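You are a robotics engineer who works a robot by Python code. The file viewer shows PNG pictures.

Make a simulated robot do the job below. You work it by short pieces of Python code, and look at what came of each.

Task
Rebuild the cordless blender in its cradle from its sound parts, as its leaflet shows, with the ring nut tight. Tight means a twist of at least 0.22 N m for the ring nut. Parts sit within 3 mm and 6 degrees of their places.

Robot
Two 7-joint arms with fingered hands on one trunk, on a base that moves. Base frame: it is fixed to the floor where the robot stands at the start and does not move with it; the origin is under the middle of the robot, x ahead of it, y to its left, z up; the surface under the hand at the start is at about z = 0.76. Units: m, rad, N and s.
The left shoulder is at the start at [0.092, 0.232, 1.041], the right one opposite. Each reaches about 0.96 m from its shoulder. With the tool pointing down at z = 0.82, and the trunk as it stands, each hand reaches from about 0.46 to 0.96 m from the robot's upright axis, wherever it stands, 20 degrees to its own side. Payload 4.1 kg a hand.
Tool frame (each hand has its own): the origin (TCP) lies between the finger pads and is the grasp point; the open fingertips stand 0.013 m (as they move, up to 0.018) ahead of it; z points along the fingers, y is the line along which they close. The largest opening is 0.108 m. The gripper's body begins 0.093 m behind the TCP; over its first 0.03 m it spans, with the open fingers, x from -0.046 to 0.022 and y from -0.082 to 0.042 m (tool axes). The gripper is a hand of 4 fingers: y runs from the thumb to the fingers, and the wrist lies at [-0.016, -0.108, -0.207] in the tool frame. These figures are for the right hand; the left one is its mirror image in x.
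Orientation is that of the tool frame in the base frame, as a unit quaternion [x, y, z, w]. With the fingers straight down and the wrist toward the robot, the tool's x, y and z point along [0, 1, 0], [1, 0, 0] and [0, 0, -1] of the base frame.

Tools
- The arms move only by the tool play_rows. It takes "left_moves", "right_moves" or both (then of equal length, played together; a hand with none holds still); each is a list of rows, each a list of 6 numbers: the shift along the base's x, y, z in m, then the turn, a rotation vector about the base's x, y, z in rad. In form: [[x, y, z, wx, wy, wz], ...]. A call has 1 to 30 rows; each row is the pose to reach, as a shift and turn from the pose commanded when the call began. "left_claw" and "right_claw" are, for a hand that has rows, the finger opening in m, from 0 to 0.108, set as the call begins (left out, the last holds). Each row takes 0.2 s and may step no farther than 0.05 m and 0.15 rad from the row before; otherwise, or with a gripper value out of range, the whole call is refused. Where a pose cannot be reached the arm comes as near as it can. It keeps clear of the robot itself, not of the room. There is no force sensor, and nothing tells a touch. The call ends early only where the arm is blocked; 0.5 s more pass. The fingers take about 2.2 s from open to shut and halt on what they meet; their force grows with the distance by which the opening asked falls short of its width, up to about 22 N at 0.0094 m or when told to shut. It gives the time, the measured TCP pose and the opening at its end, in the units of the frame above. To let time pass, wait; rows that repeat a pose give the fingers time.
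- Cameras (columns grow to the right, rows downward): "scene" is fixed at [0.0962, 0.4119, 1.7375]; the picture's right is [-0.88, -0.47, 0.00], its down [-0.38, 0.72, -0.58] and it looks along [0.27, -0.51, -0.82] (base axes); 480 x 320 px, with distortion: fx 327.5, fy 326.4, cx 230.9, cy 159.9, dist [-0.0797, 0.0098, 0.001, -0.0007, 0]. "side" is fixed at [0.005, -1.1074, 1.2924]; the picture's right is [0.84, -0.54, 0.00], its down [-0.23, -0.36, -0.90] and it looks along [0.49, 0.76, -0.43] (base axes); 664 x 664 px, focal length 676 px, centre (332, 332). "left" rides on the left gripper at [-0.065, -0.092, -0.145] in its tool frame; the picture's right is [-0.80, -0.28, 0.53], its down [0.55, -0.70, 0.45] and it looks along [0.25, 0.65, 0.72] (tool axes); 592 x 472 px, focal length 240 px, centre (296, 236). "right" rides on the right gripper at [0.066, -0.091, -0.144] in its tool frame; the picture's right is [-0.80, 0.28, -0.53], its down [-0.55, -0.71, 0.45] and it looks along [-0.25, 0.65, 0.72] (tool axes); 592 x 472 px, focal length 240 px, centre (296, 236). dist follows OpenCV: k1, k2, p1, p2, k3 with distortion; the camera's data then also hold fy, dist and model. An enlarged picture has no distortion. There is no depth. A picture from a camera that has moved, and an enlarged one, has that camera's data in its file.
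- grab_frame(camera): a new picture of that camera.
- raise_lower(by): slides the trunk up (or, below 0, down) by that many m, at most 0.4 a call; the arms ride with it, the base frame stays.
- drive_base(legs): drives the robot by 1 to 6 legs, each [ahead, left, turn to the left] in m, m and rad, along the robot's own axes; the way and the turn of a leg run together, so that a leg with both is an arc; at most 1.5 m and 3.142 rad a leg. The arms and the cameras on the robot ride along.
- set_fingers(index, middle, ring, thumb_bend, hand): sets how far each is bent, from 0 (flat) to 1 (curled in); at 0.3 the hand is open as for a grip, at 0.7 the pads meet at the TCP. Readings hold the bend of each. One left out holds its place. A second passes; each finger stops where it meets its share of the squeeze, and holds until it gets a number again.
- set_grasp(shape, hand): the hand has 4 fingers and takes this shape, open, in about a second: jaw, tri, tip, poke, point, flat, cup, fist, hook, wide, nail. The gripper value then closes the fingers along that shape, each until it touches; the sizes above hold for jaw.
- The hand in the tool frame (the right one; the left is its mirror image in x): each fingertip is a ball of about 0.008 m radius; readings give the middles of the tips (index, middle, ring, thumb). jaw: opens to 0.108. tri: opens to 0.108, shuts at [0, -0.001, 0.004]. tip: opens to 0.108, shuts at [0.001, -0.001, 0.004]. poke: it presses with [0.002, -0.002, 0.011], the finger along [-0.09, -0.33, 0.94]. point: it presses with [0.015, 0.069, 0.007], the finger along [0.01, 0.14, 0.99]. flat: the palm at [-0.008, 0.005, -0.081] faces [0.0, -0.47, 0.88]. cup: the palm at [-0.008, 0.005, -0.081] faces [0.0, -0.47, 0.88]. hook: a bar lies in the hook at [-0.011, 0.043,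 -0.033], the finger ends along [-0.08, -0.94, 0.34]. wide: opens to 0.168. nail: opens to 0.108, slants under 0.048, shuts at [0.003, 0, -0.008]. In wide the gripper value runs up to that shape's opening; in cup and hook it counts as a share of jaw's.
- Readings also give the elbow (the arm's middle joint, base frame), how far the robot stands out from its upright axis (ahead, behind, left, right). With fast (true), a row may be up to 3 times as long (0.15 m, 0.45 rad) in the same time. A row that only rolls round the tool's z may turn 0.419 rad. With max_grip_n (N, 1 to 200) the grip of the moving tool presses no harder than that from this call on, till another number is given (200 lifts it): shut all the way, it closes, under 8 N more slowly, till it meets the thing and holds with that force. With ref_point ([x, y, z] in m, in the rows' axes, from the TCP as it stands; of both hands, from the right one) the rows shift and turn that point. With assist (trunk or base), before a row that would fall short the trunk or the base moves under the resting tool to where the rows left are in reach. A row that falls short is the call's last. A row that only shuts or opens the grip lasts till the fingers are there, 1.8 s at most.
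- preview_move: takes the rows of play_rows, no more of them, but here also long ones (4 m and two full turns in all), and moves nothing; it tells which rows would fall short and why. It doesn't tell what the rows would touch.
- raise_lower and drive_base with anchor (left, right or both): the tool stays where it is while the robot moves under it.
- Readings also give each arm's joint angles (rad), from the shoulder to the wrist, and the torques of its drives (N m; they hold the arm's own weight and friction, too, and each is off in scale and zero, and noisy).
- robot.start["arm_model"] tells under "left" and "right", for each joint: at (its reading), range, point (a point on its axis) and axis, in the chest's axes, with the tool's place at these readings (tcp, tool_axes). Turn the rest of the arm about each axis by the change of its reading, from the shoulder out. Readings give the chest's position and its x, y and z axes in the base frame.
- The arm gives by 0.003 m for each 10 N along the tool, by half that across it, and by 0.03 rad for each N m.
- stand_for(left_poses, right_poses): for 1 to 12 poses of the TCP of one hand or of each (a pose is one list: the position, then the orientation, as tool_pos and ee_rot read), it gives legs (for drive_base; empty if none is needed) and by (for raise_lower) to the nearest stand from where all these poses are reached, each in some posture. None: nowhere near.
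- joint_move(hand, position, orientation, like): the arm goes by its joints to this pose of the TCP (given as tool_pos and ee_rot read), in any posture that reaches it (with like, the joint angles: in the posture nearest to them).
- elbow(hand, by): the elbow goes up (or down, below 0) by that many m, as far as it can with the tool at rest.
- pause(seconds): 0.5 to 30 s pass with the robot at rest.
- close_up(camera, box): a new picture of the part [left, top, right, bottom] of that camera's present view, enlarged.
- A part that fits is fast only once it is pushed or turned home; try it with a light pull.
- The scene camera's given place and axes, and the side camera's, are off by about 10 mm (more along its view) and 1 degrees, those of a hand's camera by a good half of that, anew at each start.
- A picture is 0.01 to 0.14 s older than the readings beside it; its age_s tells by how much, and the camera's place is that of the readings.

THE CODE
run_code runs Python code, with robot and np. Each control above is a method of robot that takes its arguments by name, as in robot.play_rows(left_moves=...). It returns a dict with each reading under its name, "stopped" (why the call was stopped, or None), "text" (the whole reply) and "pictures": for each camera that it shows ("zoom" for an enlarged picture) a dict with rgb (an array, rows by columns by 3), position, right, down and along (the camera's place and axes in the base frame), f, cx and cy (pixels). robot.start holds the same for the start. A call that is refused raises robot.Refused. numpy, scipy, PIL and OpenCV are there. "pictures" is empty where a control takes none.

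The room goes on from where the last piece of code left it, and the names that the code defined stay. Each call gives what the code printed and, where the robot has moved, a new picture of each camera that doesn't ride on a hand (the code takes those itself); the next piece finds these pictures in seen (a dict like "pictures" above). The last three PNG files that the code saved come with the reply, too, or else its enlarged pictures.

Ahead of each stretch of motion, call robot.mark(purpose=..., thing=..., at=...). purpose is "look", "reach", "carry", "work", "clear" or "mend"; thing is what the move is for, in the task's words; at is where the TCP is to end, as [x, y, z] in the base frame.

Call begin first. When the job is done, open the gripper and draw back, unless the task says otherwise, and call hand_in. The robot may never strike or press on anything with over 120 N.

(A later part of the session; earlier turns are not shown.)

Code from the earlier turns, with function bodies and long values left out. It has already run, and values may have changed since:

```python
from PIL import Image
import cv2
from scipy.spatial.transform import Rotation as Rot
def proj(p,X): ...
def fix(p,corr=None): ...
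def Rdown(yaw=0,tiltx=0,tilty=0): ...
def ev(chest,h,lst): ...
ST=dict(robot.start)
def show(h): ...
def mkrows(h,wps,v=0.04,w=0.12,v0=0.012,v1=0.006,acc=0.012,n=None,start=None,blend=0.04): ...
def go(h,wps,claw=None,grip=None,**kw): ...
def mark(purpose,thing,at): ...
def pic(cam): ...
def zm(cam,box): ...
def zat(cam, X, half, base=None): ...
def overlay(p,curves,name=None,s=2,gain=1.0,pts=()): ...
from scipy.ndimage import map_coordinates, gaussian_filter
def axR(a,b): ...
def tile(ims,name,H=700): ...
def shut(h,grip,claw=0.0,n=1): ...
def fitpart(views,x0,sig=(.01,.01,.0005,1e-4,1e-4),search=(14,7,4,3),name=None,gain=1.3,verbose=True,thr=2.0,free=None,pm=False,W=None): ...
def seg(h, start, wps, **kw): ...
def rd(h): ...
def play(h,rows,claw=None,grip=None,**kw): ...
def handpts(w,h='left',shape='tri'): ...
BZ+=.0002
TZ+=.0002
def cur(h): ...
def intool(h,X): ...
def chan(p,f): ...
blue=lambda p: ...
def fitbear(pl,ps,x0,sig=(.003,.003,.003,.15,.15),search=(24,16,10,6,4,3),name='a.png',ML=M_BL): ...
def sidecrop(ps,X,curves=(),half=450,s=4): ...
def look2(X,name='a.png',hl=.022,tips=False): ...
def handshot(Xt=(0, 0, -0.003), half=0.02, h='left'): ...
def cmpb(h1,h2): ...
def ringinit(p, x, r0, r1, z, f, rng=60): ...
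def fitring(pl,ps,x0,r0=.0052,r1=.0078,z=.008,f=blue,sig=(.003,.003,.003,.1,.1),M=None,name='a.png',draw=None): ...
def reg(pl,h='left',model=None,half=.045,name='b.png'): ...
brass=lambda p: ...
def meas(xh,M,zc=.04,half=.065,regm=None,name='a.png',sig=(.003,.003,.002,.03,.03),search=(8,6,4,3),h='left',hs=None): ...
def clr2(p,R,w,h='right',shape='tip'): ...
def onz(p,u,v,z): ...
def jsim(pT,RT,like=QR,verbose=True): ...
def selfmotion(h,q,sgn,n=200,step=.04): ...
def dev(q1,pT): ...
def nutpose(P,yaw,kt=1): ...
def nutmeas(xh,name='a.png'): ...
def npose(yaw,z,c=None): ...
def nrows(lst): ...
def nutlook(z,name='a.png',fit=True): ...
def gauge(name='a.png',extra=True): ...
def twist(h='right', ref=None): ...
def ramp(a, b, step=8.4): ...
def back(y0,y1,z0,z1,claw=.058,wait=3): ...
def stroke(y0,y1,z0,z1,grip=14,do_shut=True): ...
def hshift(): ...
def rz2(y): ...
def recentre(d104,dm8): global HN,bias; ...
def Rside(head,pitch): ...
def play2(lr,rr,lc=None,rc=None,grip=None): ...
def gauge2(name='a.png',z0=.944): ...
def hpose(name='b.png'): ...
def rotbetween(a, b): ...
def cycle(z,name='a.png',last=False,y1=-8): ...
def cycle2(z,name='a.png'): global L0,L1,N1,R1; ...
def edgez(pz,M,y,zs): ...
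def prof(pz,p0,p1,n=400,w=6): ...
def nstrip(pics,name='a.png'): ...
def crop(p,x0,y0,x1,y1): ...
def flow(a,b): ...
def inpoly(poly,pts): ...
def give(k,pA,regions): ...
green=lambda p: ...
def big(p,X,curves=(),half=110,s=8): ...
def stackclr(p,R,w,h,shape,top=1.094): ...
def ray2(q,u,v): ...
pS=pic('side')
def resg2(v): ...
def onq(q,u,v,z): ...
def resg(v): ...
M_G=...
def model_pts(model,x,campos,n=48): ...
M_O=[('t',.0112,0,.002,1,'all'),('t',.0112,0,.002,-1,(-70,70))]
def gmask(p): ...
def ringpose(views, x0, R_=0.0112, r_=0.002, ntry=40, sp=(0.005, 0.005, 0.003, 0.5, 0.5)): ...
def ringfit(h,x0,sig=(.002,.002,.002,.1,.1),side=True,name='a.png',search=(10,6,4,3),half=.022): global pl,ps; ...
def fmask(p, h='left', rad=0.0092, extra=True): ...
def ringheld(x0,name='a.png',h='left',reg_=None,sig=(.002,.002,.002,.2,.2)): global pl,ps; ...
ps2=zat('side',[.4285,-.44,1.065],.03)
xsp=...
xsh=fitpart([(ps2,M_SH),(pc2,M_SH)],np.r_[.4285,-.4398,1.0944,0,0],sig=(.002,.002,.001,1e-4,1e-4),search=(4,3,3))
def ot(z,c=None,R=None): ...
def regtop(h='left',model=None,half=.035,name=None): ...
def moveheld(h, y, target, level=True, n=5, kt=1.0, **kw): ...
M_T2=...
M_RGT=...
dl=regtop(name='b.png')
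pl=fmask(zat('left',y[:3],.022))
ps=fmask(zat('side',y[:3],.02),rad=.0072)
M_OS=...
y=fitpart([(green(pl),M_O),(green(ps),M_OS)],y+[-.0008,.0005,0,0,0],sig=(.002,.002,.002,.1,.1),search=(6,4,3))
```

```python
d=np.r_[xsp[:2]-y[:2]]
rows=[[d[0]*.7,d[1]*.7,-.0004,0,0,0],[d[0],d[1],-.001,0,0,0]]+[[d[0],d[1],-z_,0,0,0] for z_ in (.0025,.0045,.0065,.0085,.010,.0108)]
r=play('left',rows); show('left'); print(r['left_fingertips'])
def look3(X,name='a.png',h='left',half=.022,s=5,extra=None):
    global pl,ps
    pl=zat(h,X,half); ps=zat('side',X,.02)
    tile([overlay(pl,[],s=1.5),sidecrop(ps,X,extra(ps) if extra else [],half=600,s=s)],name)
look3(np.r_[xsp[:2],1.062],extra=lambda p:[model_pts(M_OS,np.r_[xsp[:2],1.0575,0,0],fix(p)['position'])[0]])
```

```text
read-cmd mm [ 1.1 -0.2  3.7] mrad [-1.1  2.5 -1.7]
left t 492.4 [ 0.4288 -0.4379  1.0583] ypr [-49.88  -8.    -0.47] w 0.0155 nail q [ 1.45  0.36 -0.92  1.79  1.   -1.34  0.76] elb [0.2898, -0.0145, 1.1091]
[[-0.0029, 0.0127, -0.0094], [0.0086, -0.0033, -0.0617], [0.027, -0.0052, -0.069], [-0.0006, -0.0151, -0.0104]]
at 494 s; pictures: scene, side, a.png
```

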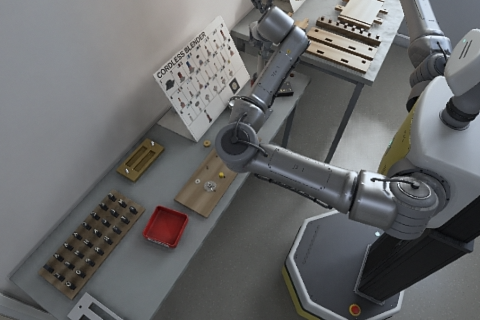

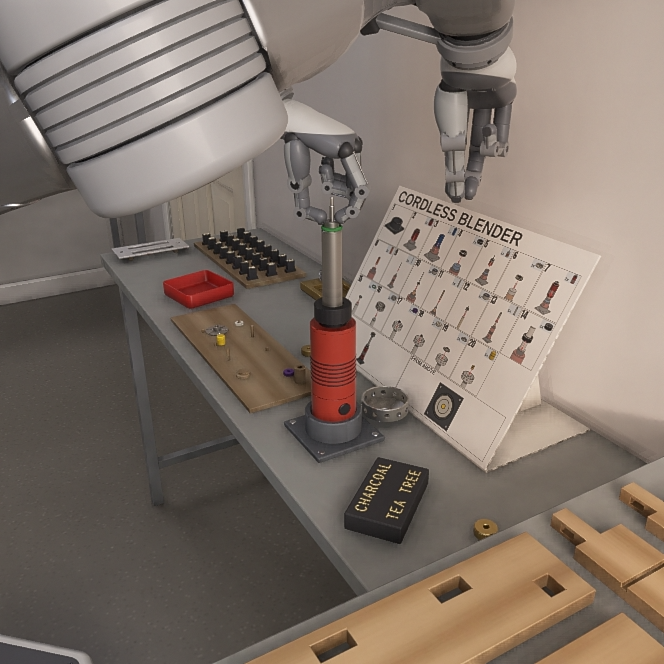

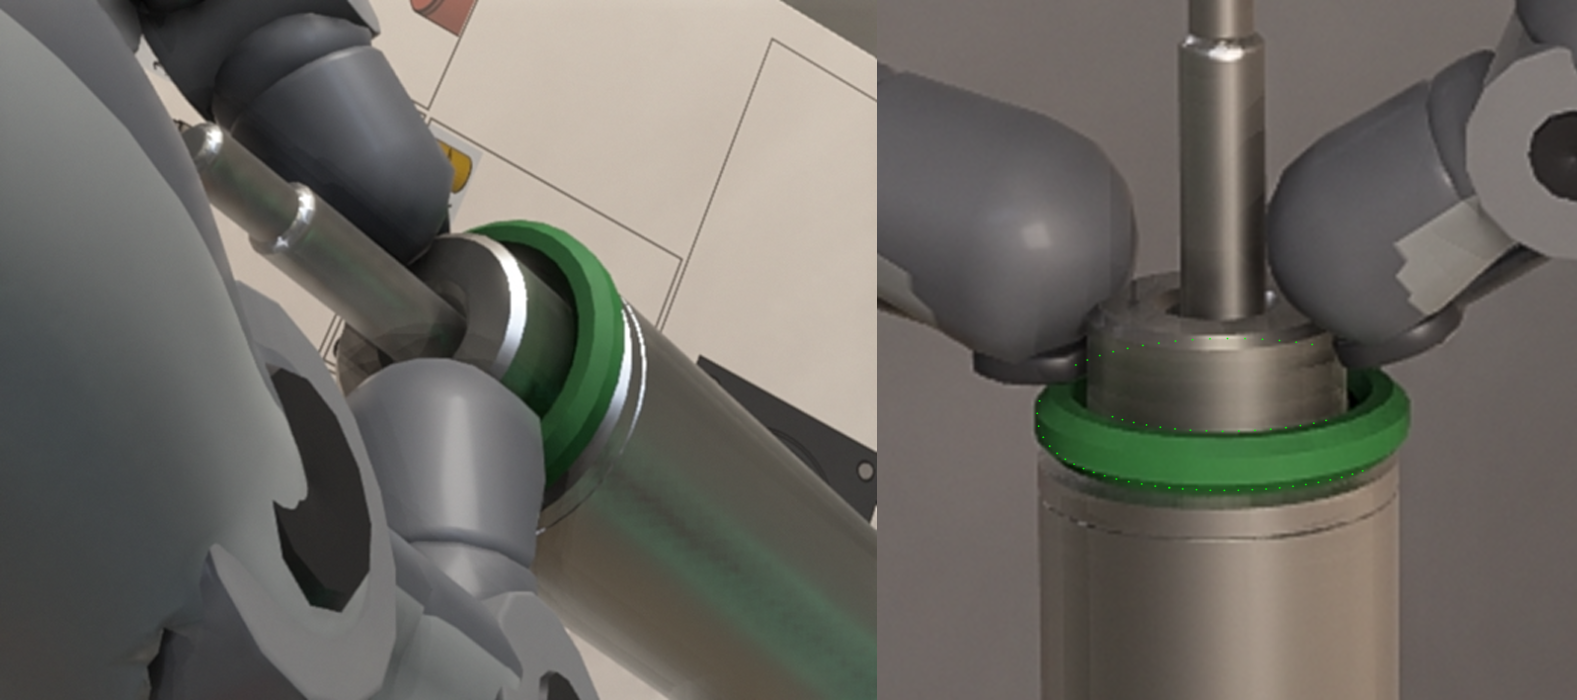

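```python
print(ST['right_width'],ST['right_fingertips'],ST['right_bend'])
S1=pic('side'); Xg=onz(S1,385,400,TZ+.025); print(Xg)
psg=zat('side',Xg,.06); pr=pic('right'); prg=zat('right',Xg,.06); plg=zat('left',Xg,.06)
tile([psg['rgb'],prg['rgb'],plg['rgb'],zm('side',[300,380,560,640])['rgb']],'a.png')
Image.fromarray(pr['rgb']).resize((1184,944)).save('b.png')
d=np.abs(S1['rgb'].astype(int)-pS['rgb'].astype(int)).max(2); tile([S1['rgb'][150:600,250:664],np.dstack([np.clip(d*4,0,255).astype(np.uint8)]*3)[150:600,250:664]],'c.png')
```

```text
0.0362 [[0.0085, 0.0222, 0.003], [-0.0091, 0.0235, 0.0025], [-0.0271, -0.004, -0.0688], [-0.0008, -0.019, 0.0014]] [0.6, 0.6, 1.0, 0.58]
[ 0.515  -0.4407  0.7869]
at 494 s; pictures: a.png, b.png, c.png
```

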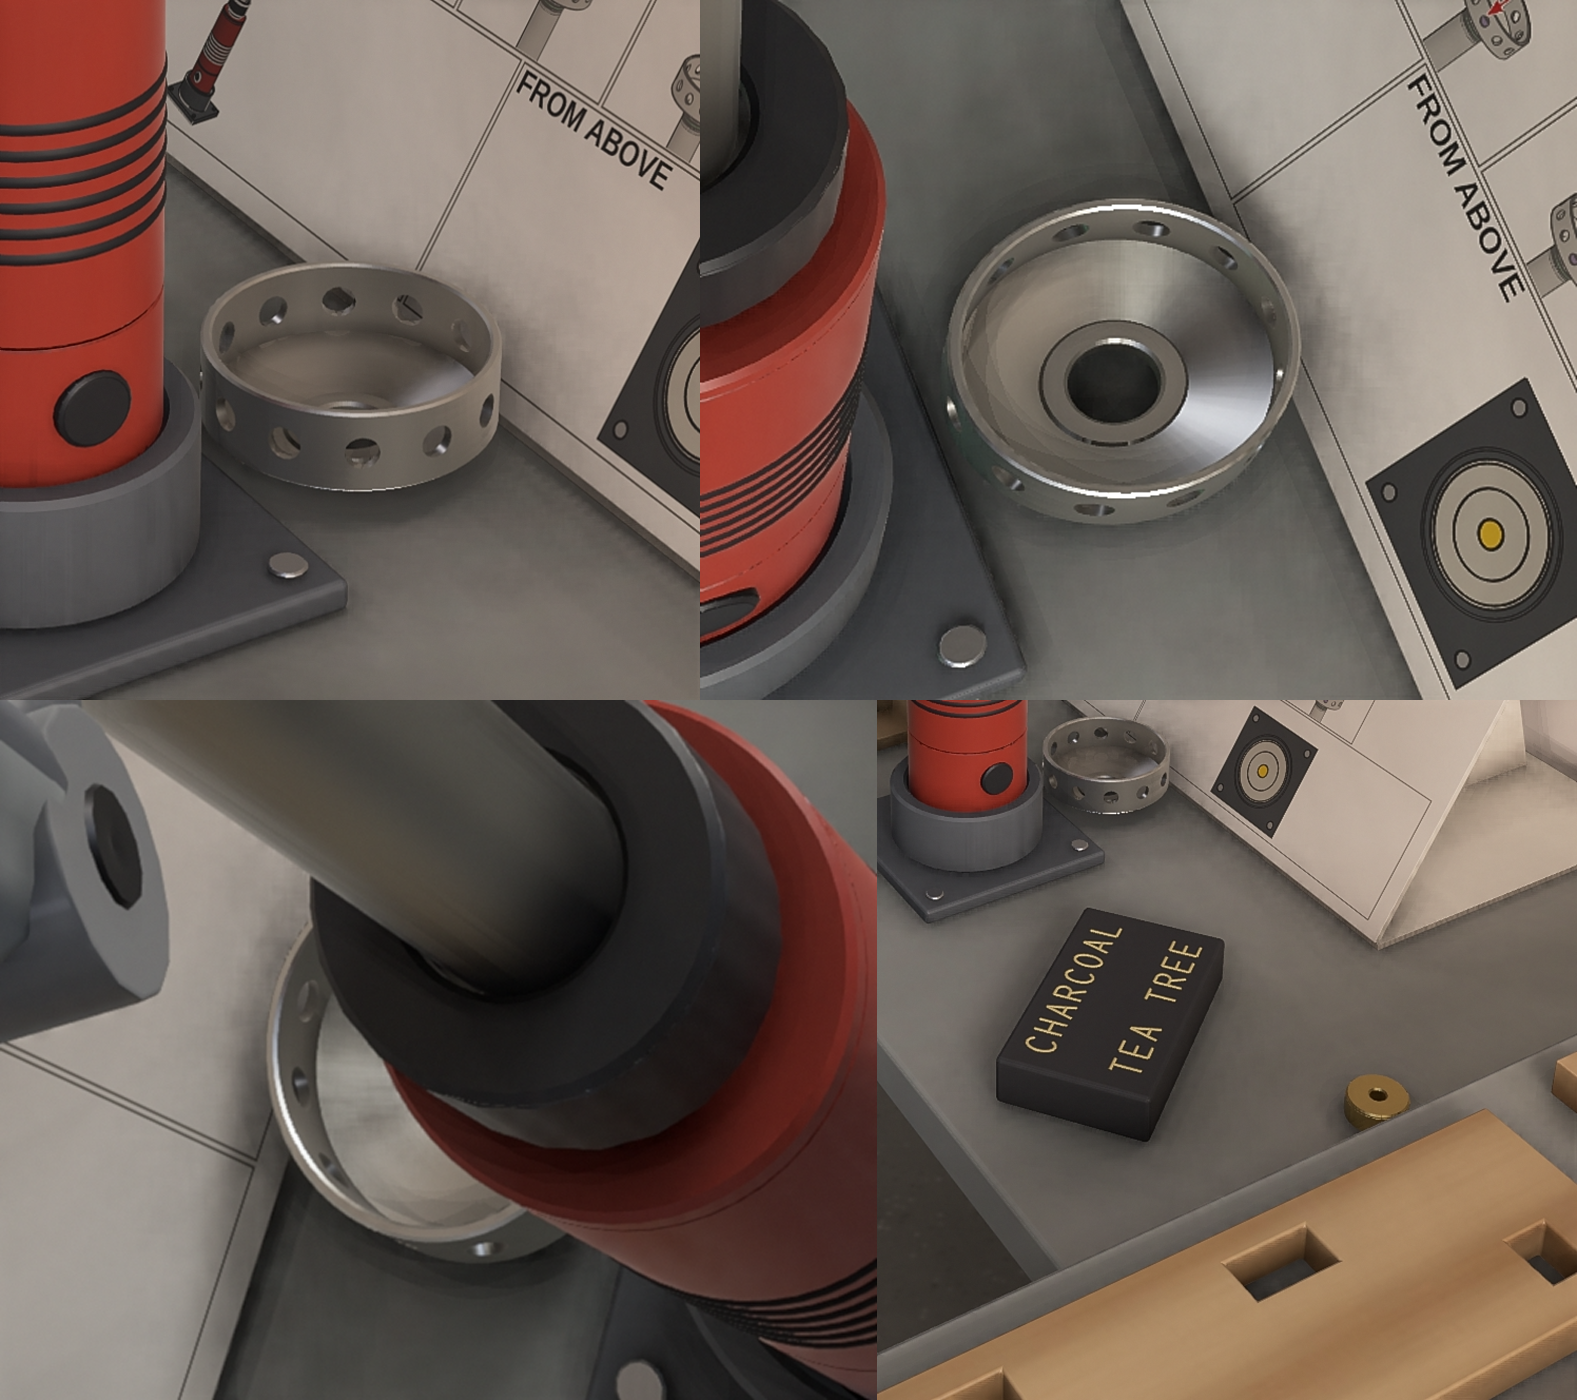

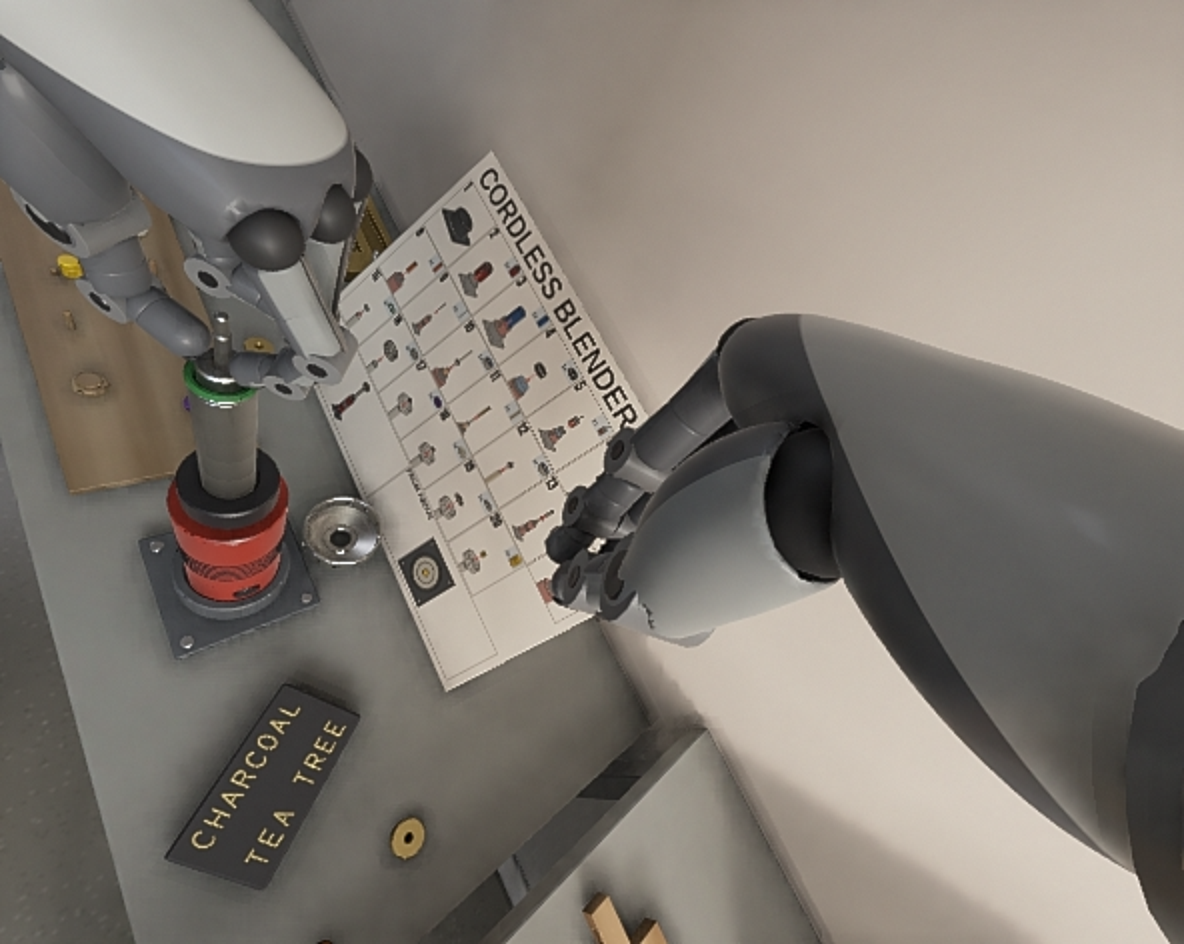

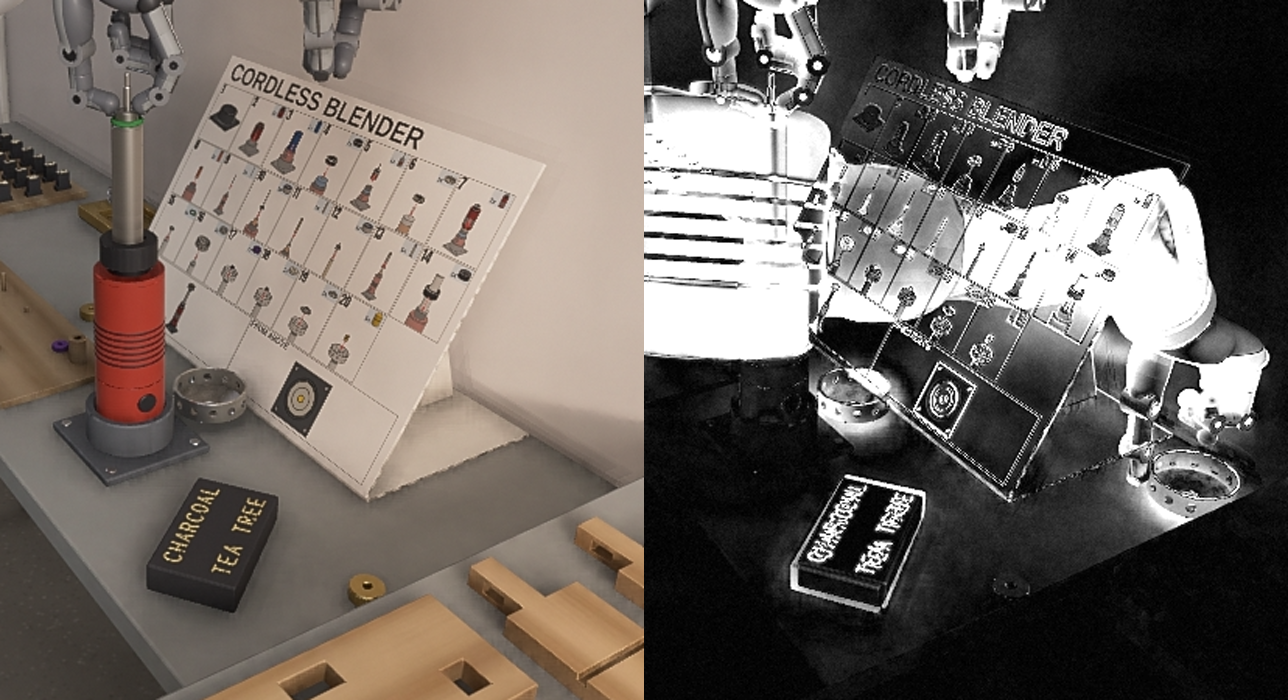

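```python
xg=fitpart([(psg,M_G[:3]),(prg,M_G)],np.r_[Xg[:2],TZ,0,0],sig=(.004,.004,.0005,.01,.01),search=(25,14,8,5,3))
tile([overlay(psg,[model_pts(M_G[:3],xg,fix(psg)['position'])[0]],s=1.5),overlay(prg,[model_pts(M_G,xg,fix(prg)['position'])[0]],s=1.5)],'a.png')
STK=[(.039,.798),(.031,.931),(.0245,.958),(.0133,1.06),(.009,1.066),(.003,1.095)]
ch=np.array(ST['chest position']); print(ch)
for yw in (60,70,80,90,100):
    p_=np.r_[xg[:2],.779]; c=clr2(p_,Rdown(yw),.08,shape='tri')
    print(yw,ev(ch,'right',[(p_,Rdown(yw)),(p_+[0,0,.15],Rdown(yw)),(p_+[-.02,0,.33],Rdown(yw)),(np.array([.428,-.44,1.08]),Rdown(yw))]),'leaf',c['leaf'],'stack',[stackclr(p_+[0,0,dz],Rdown(yw),.08,'right','tri') for dz in (0,.05,.1,.2)])
purple=lambda p:chan(p,lambda r,g,b:((r+b)/2-g)*5)
X0=np.array([.451,-.269,BZ]); ps=zat('side',X0,.02); pc=zat('scene',X0,.02)
M_SE=[('r',.0088,.0055,'back'),('r',.0088,.0003,(-75,75)),('r',.0036,.0056,'all')]
xse=fitpart([(purple(ps),M_SE[:2]),(purple(pc),M_SE)],X0,sig=(.002,.002,.0003,1e-4,1e-4),search=(8,5,3),free=(.0006,.0006),pm=True)
tile([sidecrop(p_,xse[:3],[model_pts(M_SE,xse,fix(p_)['position'])[0]],half=400,s=8) for p_ in (ps,pc)],'b.png')
```

```text
fit [ 0.5137 -0.4403  0.7616] tilt deg [0.13 0.05] med px [('side', 1.31, 50), ('right', 0.91, 136)]
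[-0.1767 -0.2606  1.1151]
60 0.87 0.78 0.74 0.53 leaf 6 stack [-2, 9, 15, 34]
70 0.95 0.87 0.68 0.61 leaf 13 stack [12, 22, 30, 47]
80 0.94 0.79 0.60 0.69 leaf 19 stack [27, 28, 42, 51]
90 0.82 0.69 0.52 0.62 leaf 27 stack [29, 29, 40, 51]
100 0.71 0.59 0.43 0.53 leaf 23 stack [28, 28, 35, 46]
fit [ 0.4513 -0.2688  0.7682] tilt deg [-0. -0.] med px [('side', 0.22, 40), ('scene', 0.42, 9)]
[('r', 0.0086, 0.0056, 'back'), ('r', 0.0088, 0.0003, (-75, 75)), ('r', 0.0035, 0.0056, 'all')]
at 494 s; pictures: a.png, b.png
```

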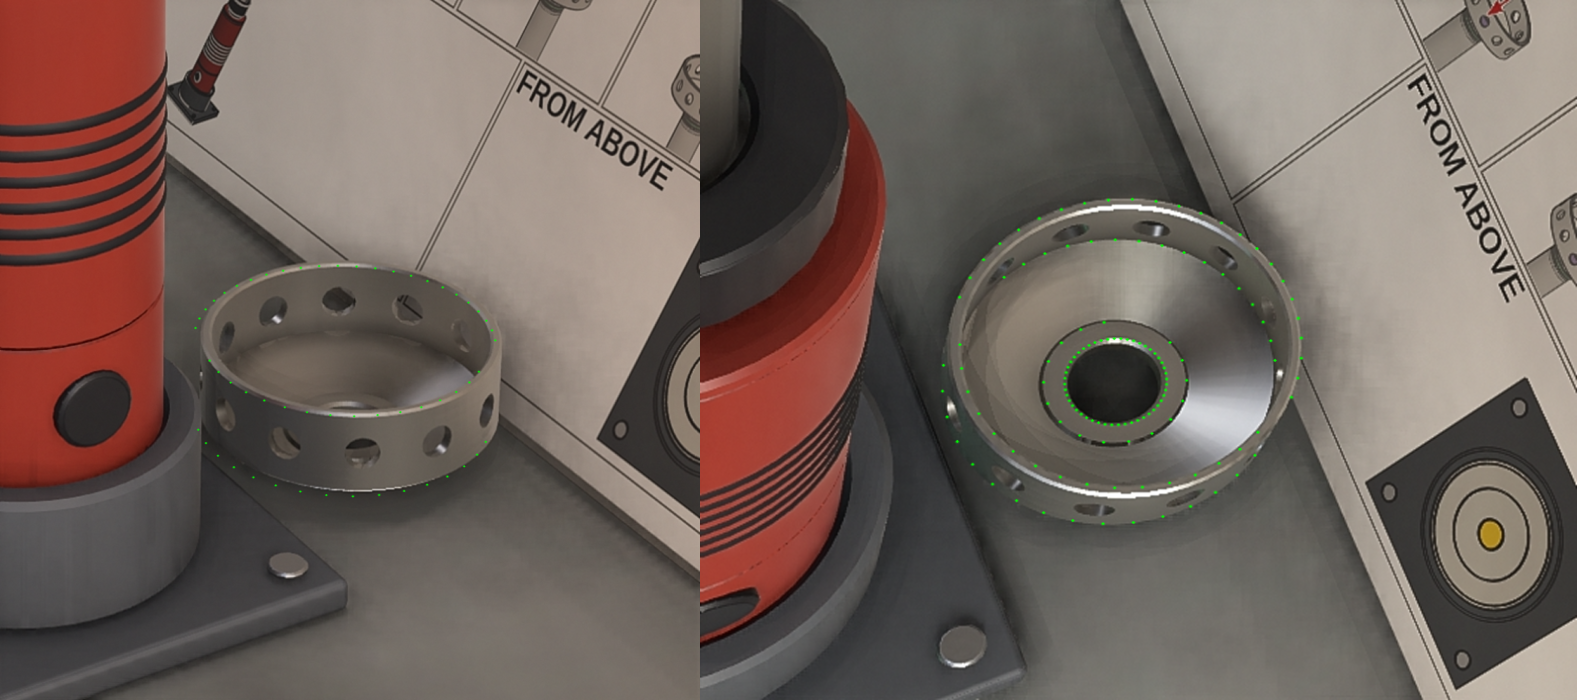

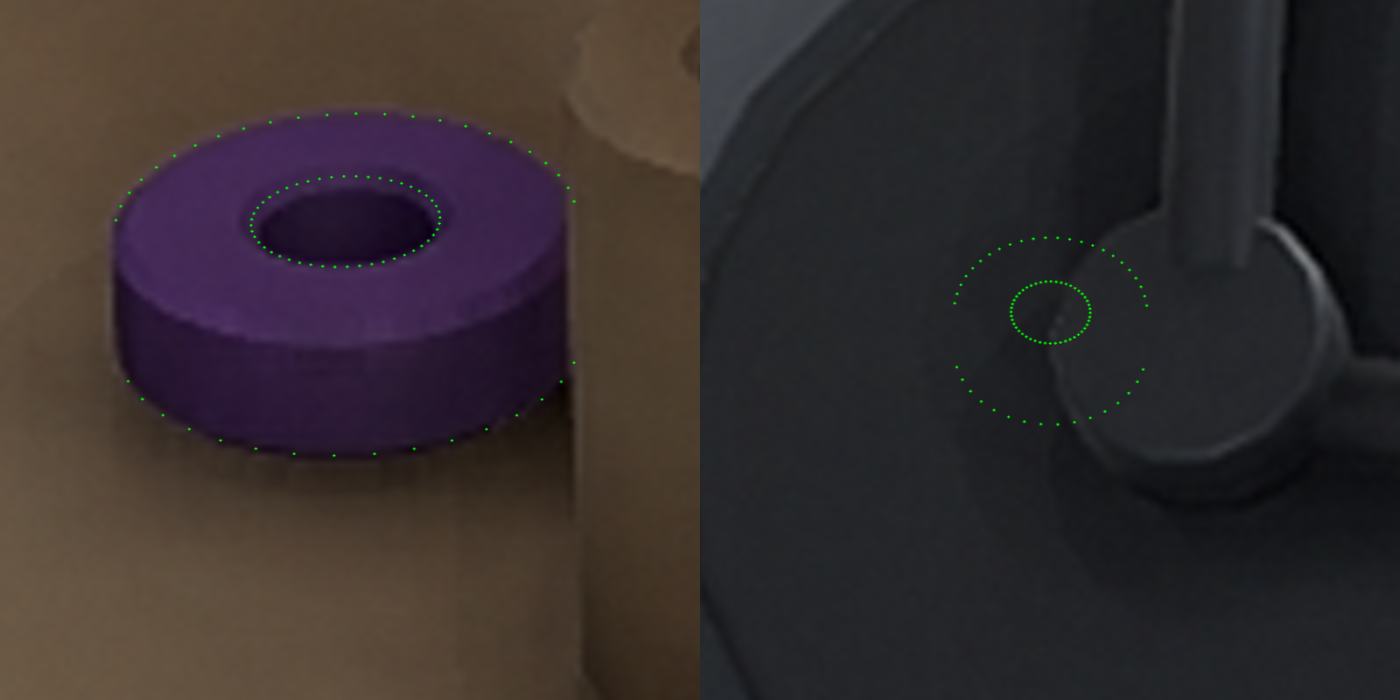

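```python
def rowposes(h,rows):
    p0,R0=cur(h); return [(p0+np.array(r[:3]),Rot.from_rotvec(r[3:]).as_matrix()@R0) for r in rows]
def handdist(lr,rr,wl_=.04,wr_=.08,sl='tip',sr='tri'):
    A=handpts(wl_,'left',sl);B=handpts(wr_,'right',sr); out=[]
    for (p,R),(q,Q) in zip(rowposes('left',lr),rowposes('right',rr)):
        out.append((np.linalg.norm((A[:,:3]@R.T+p)[:,None]-(B[:,:3]@Q.T+q)[None],axis=2)-A[:,3][:,None]-B[:,3][None]).min())
    return np.round(np.array(out)*1e3).astype(int)
p0,R0=cur('left'); RSE=Rdown(0)
wl=[(p0+[0,0,.012],R0),(p0+[.028,.032,.028],R0),(np.array([.45,-.30,1.0]),Rdown(-25)),(np.array([.451,-.267,.85]),RSE)]
lr=[[0]*6]*2+mkrows('left',wl,n=20,v0=.005,blend=.02)
RG=Rdown(90); pG=np.r_[xg[:2],.779]-RG@[-.002,0,0]
wr=[(np.array([.515,-.50,1.06]),Rdown(80)),(pG+[0,-.005,.15],RG),(pG+[0,0,.028],RG)]
rr=[[0]*6]*5+mkrows('right',wr,n=17)
print(handdist(lr,rr)); print([stackclr(p,R,.04,'left','tip') for p,R in rowposes('left',lr)]); print([stackclr(p,R,.08,'right','tri') for p,R in rowposes('right',rr)]); print([clr2(p,R,.08,shape='tri')['leaf'] for p,R in rowposes('right',rr)])
print(robot.preview_move(left_moves=lr,right_moves=rr)['text'][:300])
```

```text
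[ 98  98  97  97  97  95  93  93  94  96  99 104 103  91  81  72  67  70  74  78  80  82]
[2, 2, 6, 9, 13, 22, 27, 33, 44, 59, 74, 90, 101, 103, 105, 103, 101, 98, 96, 95, 91, 88]
[141, 141, 141, 141, 141, 135, 124, 111, 98, 87, 77, 69, 61, 57, 49, 46, 45, 37, 31, 27, 27, 27]
[187, 187, 187, 187, 187, 184, 178, 171, 165, 159, 154, 149, 143, 129, 116, 103, 89, 74, 61, 52, 45, 41]
every row is in reach
left fingertips at the last pose, as now bent (base frame): [[0.463, -0.27, 0.859], [0.448, -0.259, 0.912], [0.446, -0.241, 0.919], [0.437, -0.268, 0.86]]
right fingertips at the last pose, as now bent (base frame): [[0.502, -0.435, 0.802], [0.522, -0.436, 0.803], [0.539, -0.44
at 494 s; pictures: scene, side
```

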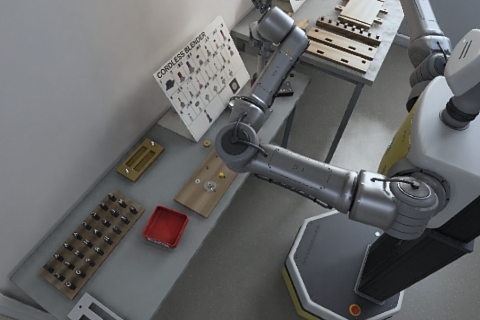

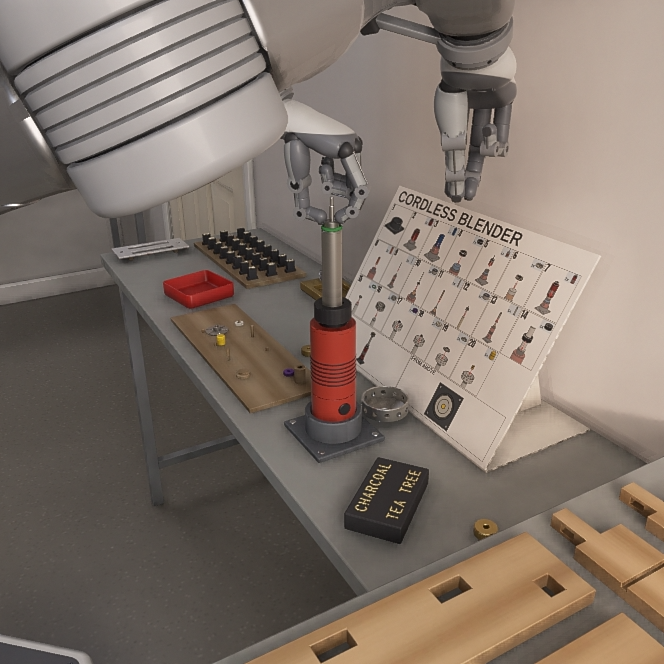

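```python
st=(p0+[0,0,.004],R0); l2=np.array(mkrows('left',wl,n=20,v0=.005,blend=.02,start=st)); l2[:,2]+=.004
lr=[[0,0,.003,0,0,0],[0,0,.004,0,0,0]]+l2.tolist()
mark('mend','guard',pG)
r=play2(lr,rr,.036,.08); show('left'); show('right')
pr=zat('right',xg[:3]+[0,0,.015],.05); yg=fitpart([(pr,M_G)],xg,sig=(.002,.002,.0004,1e-4,1e-4),search=(14,8,5,3)); print(intool('right',yg))
ps=zat('side',[.428,-.44,1.066],.02); pc=zat('scene',[.428,-.44,1.066],.02); plg=zat('left',xg[:3]+[0,0,.02],.06)
tile([overlay(pr,[model_pts(M_G,yg,fix(pr)['position'])[0]],s=1.5),overlay(plg,[model_pts(M_G[:3],yg,fix(plg)['position'])[0]],s=1.5),sidecrop(ps,[.428,-.44,1.066],half=480,s=3),sidecrop(pc,[.428,-.44,1.066],half=450,s=6)],'a.png')
```

```text
left read-cmd mm [-0.2 -0.9  0.7] mrad [ 0.4  0.8 -3.4] w 0.0343 [-0.0004, 0.026, -0.0071] [0.0013, -0.0258, -0.0091]
  right read-cmd mm [ 0.9  0.2 -1. ] mrad [ 0.  4. -2.] w 0.0779 [0.01, 0.0466, 0.0039] [-0.0049, -0.0473, 0.0027]
left t 499.3 [ 0.451 -0.267  0.85 ] ypr [-0.02  0.1   0.08] w 0.0343 nail q [ 1.1   0.5  -1.15  1.94  0.56 -1.67  1.48] elb [0.2539, 0.0739, 0.9859]
right t 499.3 [ 0.5117 -0.4403  0.807 ] ypr [90.  0.  0.] w 0.0779 tri q [ 1.26  0.91 -1.29  1.41  2.06 -1.02 -1.  ] elb [0.2265, -0.7035, 1.0996]
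fit [ 0.5141 -0.4417  0.7618] tilt deg [0.13 0.05] med px [('right', 1.17, 123)]
[-1.7 -1.6 44.2 -2.4 -1.4 45.2]
at 499 s; pictures: scene, side, a.png
```

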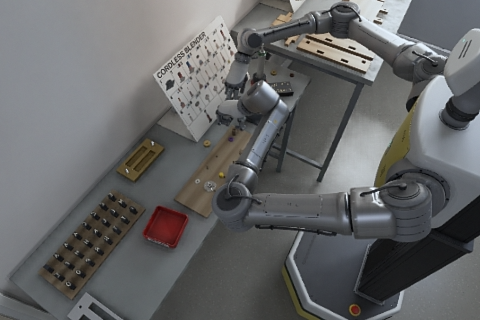

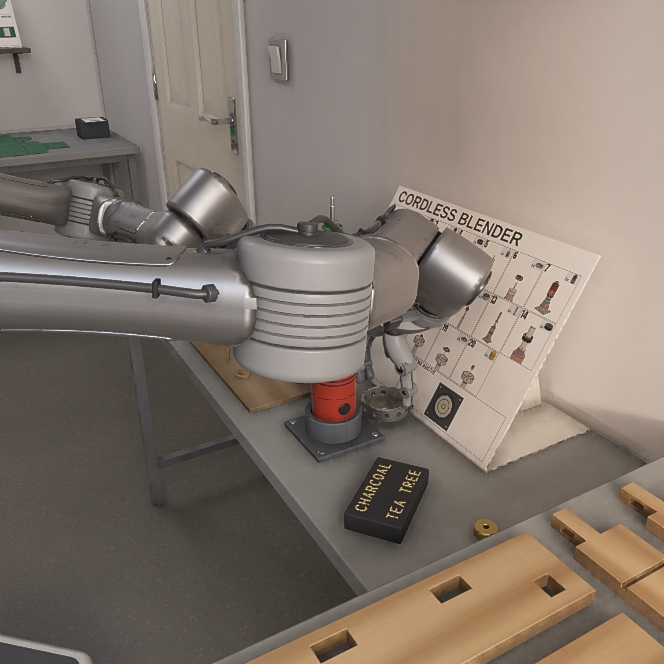

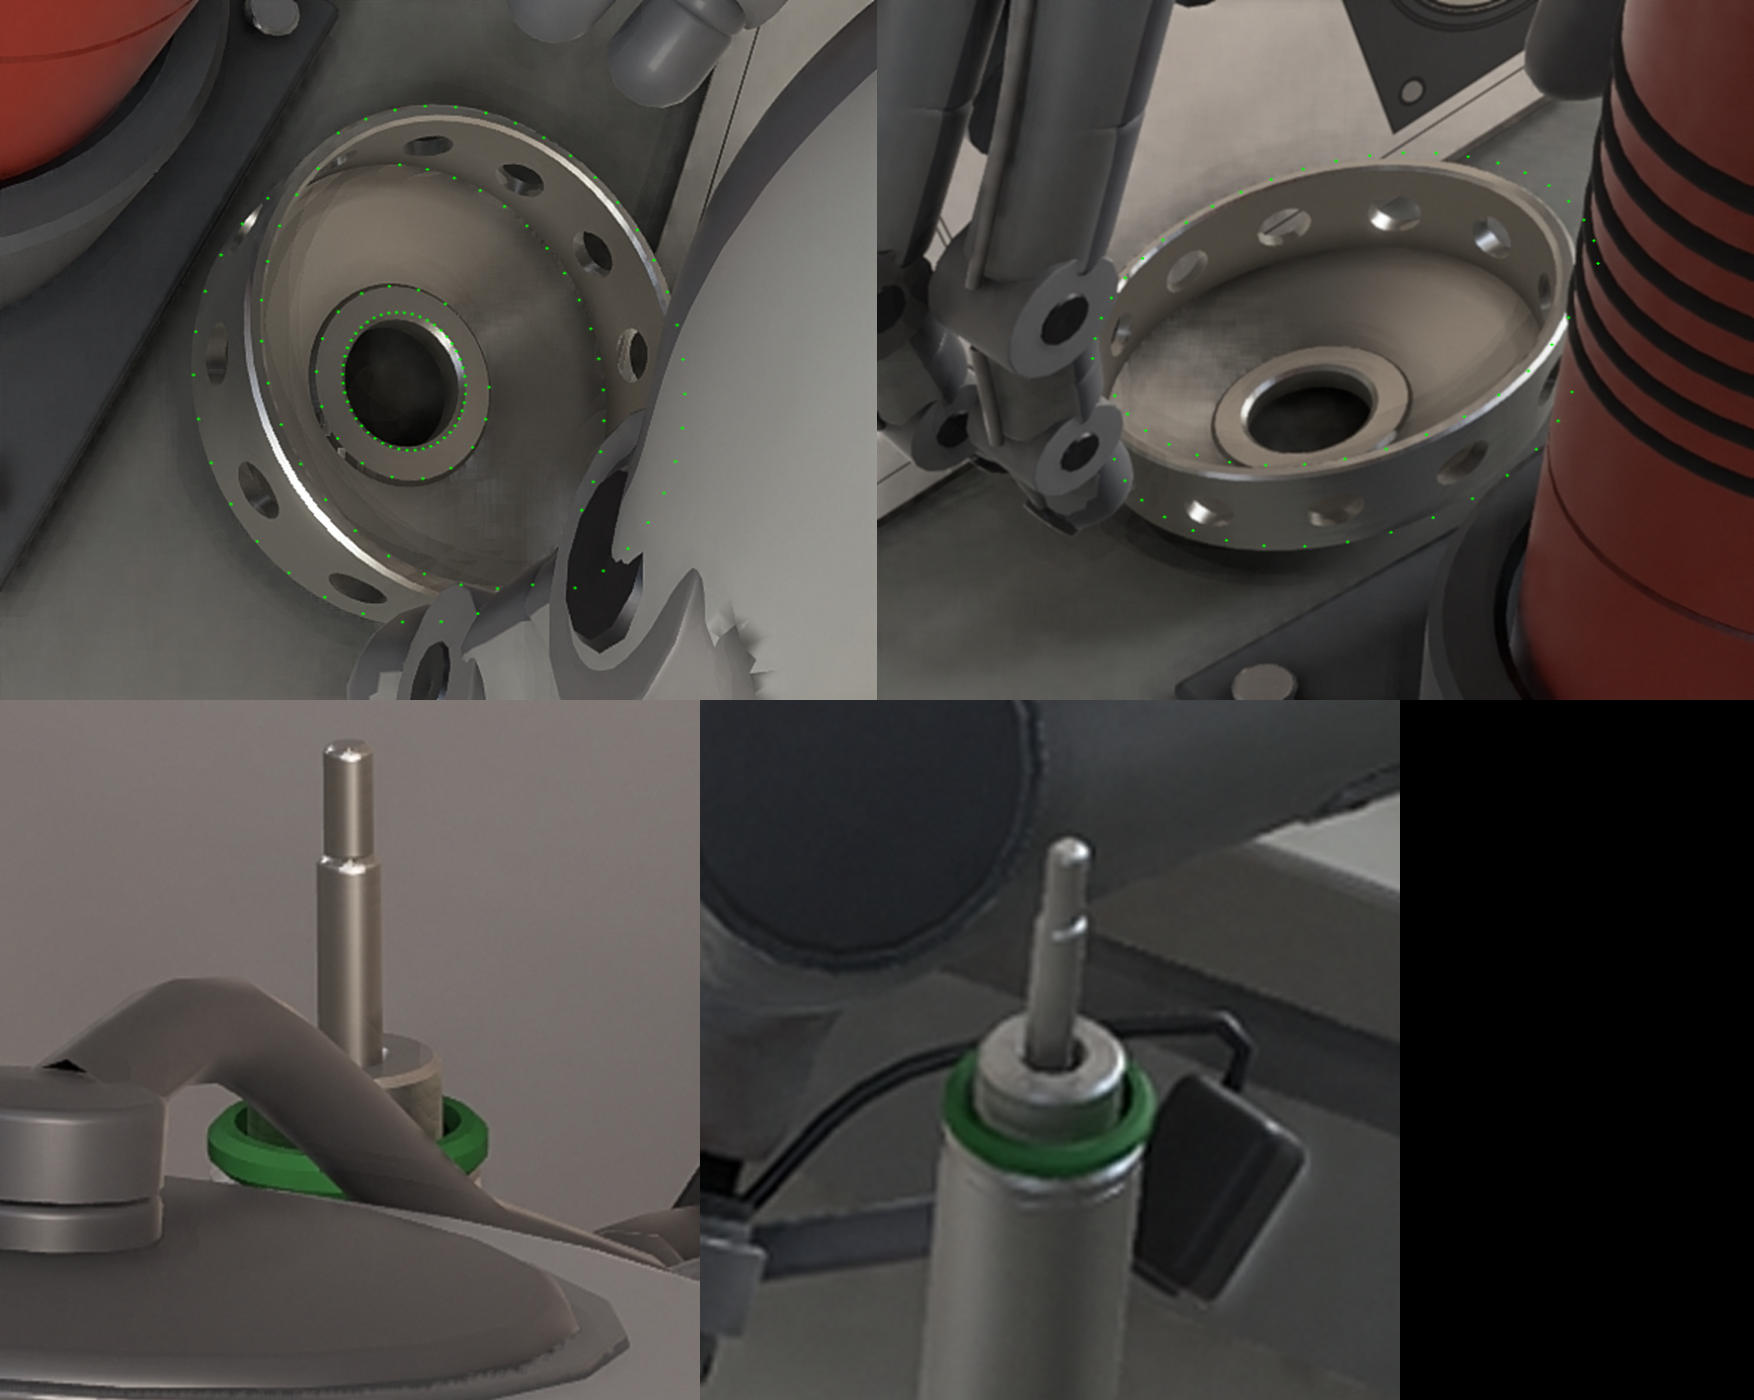

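```python
p0,R0=cur('right'); tr=p0+R0@[.0004,-.0004,.0277]
mark('mend','guard',tr)
r=go('right',[(tr,R0)],n=6,v0=.004,v1=.002,v=.007)
pr=zat('right',xg[:3]+[0,0,.015],.05); yg=fitpart([(pr,M_G)],xg,sig=(.002,.002,.0004,1e-4,1e-4),search=(14,8,5,3)); print(intool('right',yg))
r=shut('right',10)
GB=[215,215,365,335]; g0=zm('right',GB); LB=[u_ for u_ in (lambda c:[c[0]-55,c[1]-44,c[0]+55,c[1]+44])(proj(fix(pic('left')),xg[:3]+[0,.01,.025]))]; l0=zm('left',LB); s0=zat('side',xg[:3]+[0,0,.025],.05)
y0=fitpart([(g0,M_G)],yg,sig=(.002,.002,.001,.05,.05),search=(10,6,4,3)); print(intool('right',y0))
tile([overlay(g0,[model_pts(M_G,y0,fix(g0)['position'])[0]],s=1.5),l0['rgb'],s0['rgb']],'a.png')
```

```text
read-cmd mm [ 0.1  1.5 -0.2] mrad [ 0.  4. -4.]
right t 500.8 [ 0.5113 -0.4407  0.7793] ypr [90.  0.  0.] w 0.0779 tri q [ 1.23  0.88 -1.29  1.39  2.04 -1.   -1.03] elb [0.2306, -0.7025, 1.0828]
fit [ 0.5142 -0.4421  0.7617] tilt deg [0.13 0.05] med px [('right', 0.75, 109)]
[-2.8 -2.9 17.4 -2.8 -1.4 17.6]
  read-cmd mm [-0.1  1.7 -0. ] mrad [ 0.  4. -4.]
right t 502.3 [ 0.5113 -0.4407  0.7793] ypr [90.  0.  0.] w 0.061 tri q [ 1.23  0.88 -1.29  1.39  2.04 -1.   -1.03] elb [0.2306, -0.7025, 1.0828]
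[[0.009, 0.038, 0.0034], [-0.0089, 0.0403, 0.0036], [-0.0272, -0.0071, -0.0641], [-0.0036, -0.0371, 0.0034]] [0.48, 0.46, 0.98, 0.48]
fit [ 0.5141 -0.4414  0.762 ] tilt deg [ 0.39 -0.75] med px [('right', 0.67, 107)]
[-3.  -2.3 17.3 -2.8 -0.7 17.3]
at 502 s; pictures: scene, side, a.png
```

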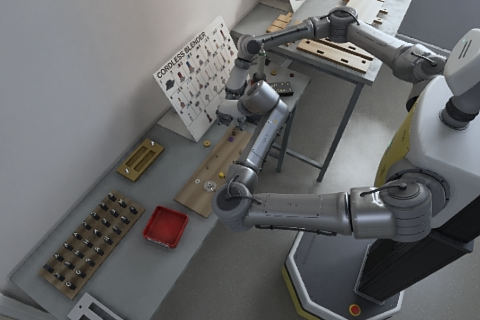

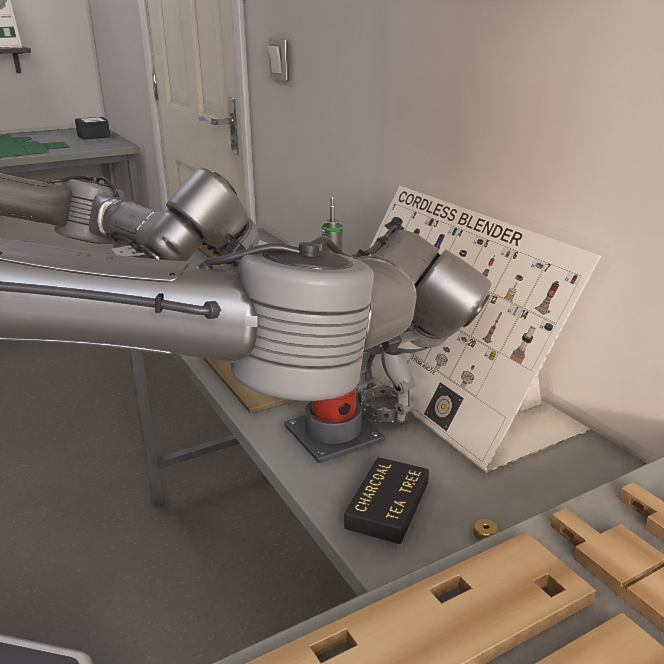

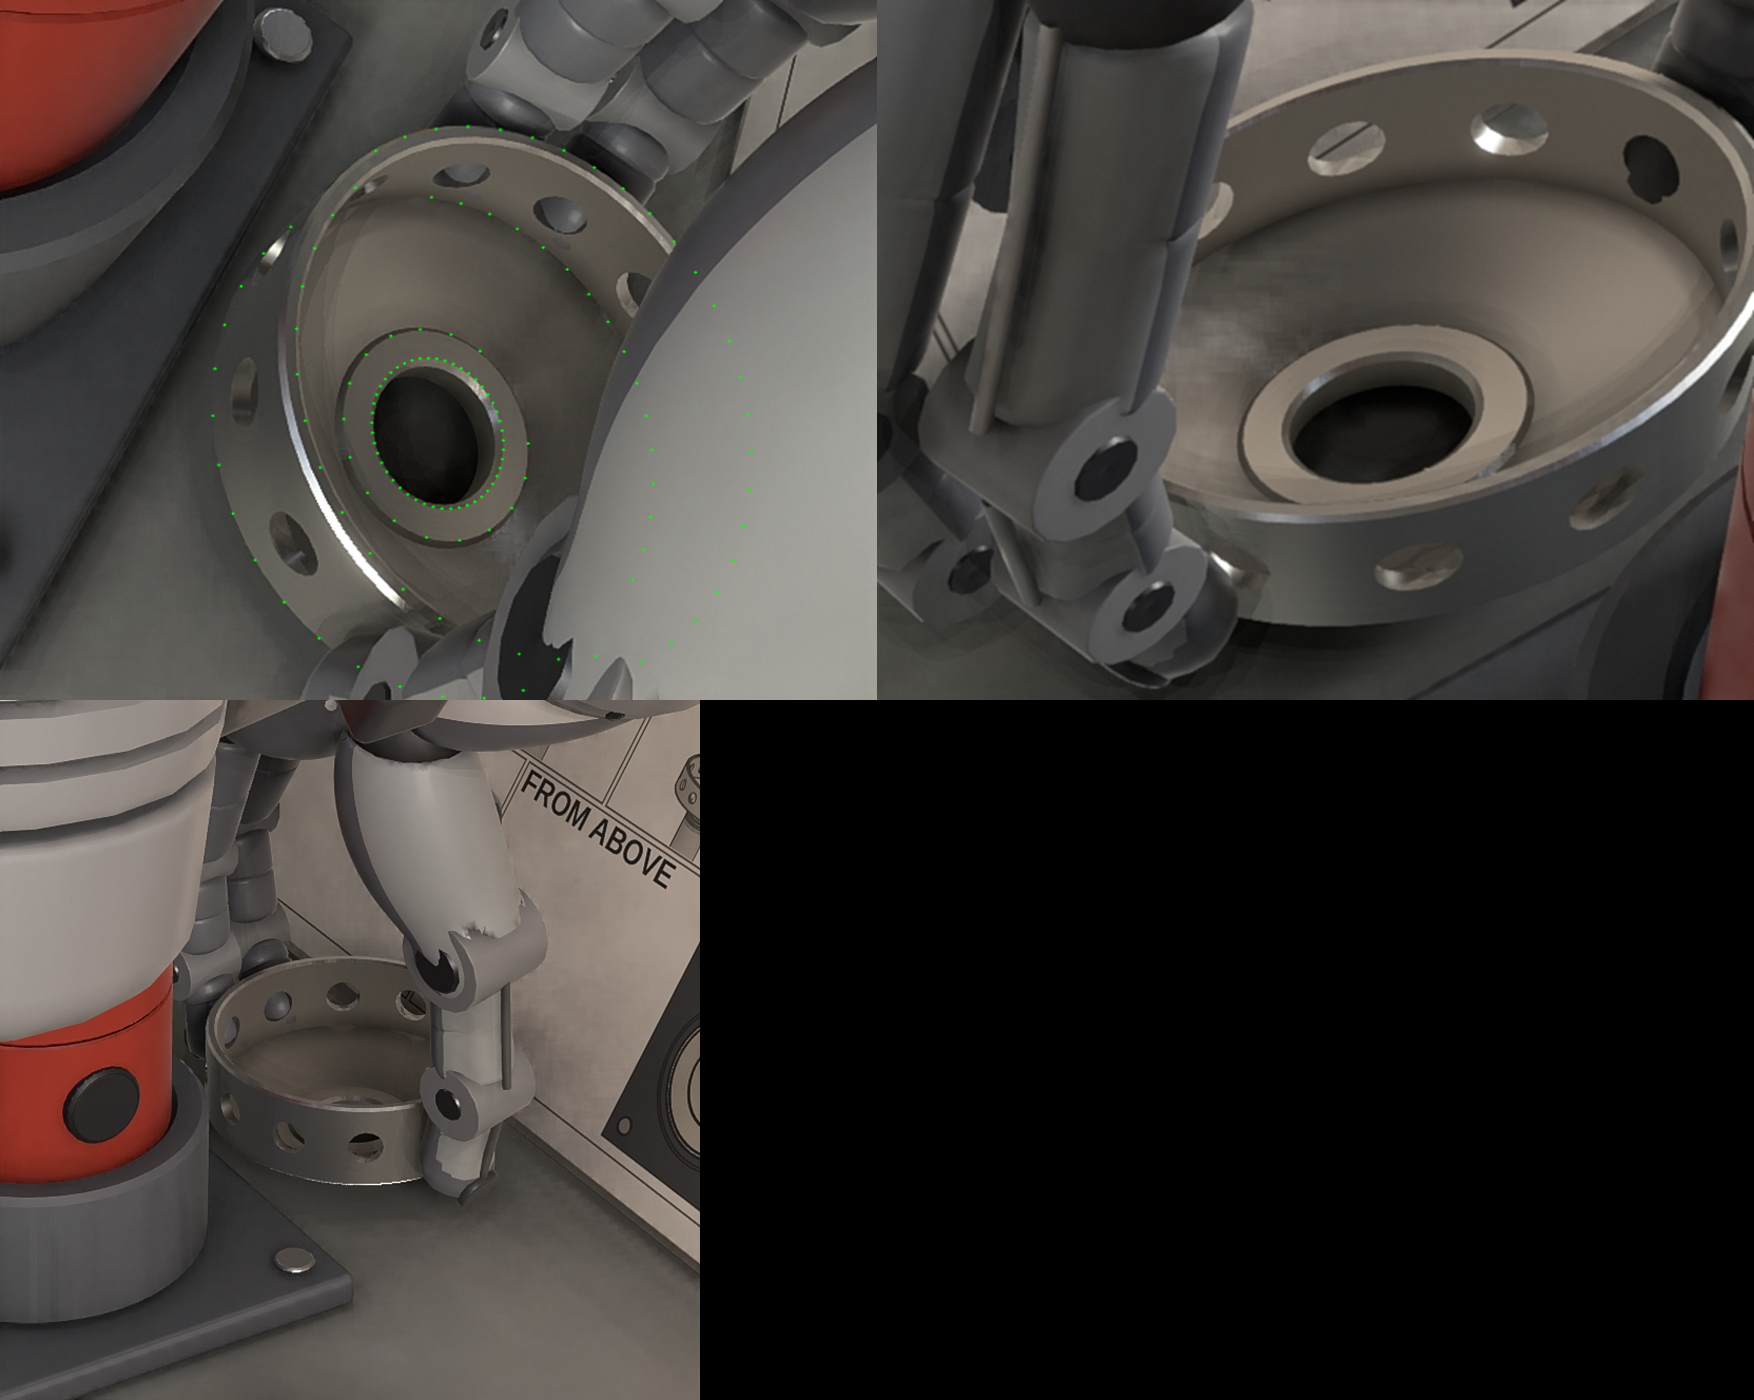

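```python
def gtool(p_,x0):
    y=fitpart([(p_,M_G)],x0,sig=(.003,.003,.003,.1,.1),search=(8,5,3),verbose=False); P,R=rd('right')
    return y,np.round((y[:3]-P)@R*1e3,2),np.round(np.degrees(axR(y[3],y[4])[:,2]@R)[:2],2)
def xin(h,y,old):
    # carries a held part's pose from the old tool pose to the present one
    P,R=rd(h); c=P+R@old[1].T@(y[:3]-old[0]); a=R@old[1].T@axR(y[3],y[4])[:,2]; return np.r_[c,np.arctan2(a[0],a[2]),np.arctan2(a[1],a[2])]
y0,a,b=gtool(g0,y0); print(ST['t'],a,b); T0=rd('right')
mark('carry','guard',[.428,-.44,1.077])
r=play('right',[[0,0,z_,0,0,0] for z_ in (.002,.006,.012,.017,.02)]); g1=zm('right',GB); y1,a,b=gtool(g1,xin('right',y0,T0)); print(ST['t'],a,b,r['right_width'],r['right_fingertips']); T1=rd('right')
r=play('right',[[0,0,z_,0,0,0] for z_ in (.004,.011,.019,.026,.03)]); g2=zm('right',GB); y2,a,b=gtool(g2,xin('right',y1,T1)); print(ST['t'],a,b,r['right_width'],r['right_fingertips']); T2=rd('right')
def cmp2(a,b):
    ga=cv2.cvtColor(a['rgb'],cv2.COLOR_RGB2GRAY).astype(float); gb=cv2.cvtColor(b['rgb'],cv2.COLOR_RGB2GRAY).astype(float)
    e=lambda g:np.clip(np.hypot(*np.gradient(gaussian_filter(g,.8)))*40,0,255)
    return np.dstack([e(ga),e(gb),e(gb)]).astype(np.uint8)
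tile([cmp2(g0,g1),cmp2(g1,g2),g2['rgb'],zat('left',y2[:3]+[0,.01,.02],.05)['rgb']],'a.png')
```

```text
502.3 [-3.29 -1.91 17.9 ] [-0.14 -2.05]
  read-cmd mm [ 0.6 -0.5  0.4] mrad [ 0.  4. -4.]
503.8 [-4.08  1.44 19.84] [ 0.2  -3.64] 0.0604 [[0.0099, 0.0384, 0.0036], [-0.0089, 0.0403, 0.0036], [-0.0276, -0.004, -0.0709], [-0.0036, -0.0371, 0.0034]]
  read-cmd mm [-1.  -0.6  0.5] mrad [ 0.  4. -2.]
505.3 [-4.77  2.31 21.17] [ 1.75 -3.36] 0.0604 [[0.0099, 0.0384, 0.0036], [-0.0089, 0.0403, 0.0036], [-0.0276, -0.004, -0.0709], [-0.0036, -0.0371, 0.0034]]
at 505 s; pictures: scene, side, a.png
```

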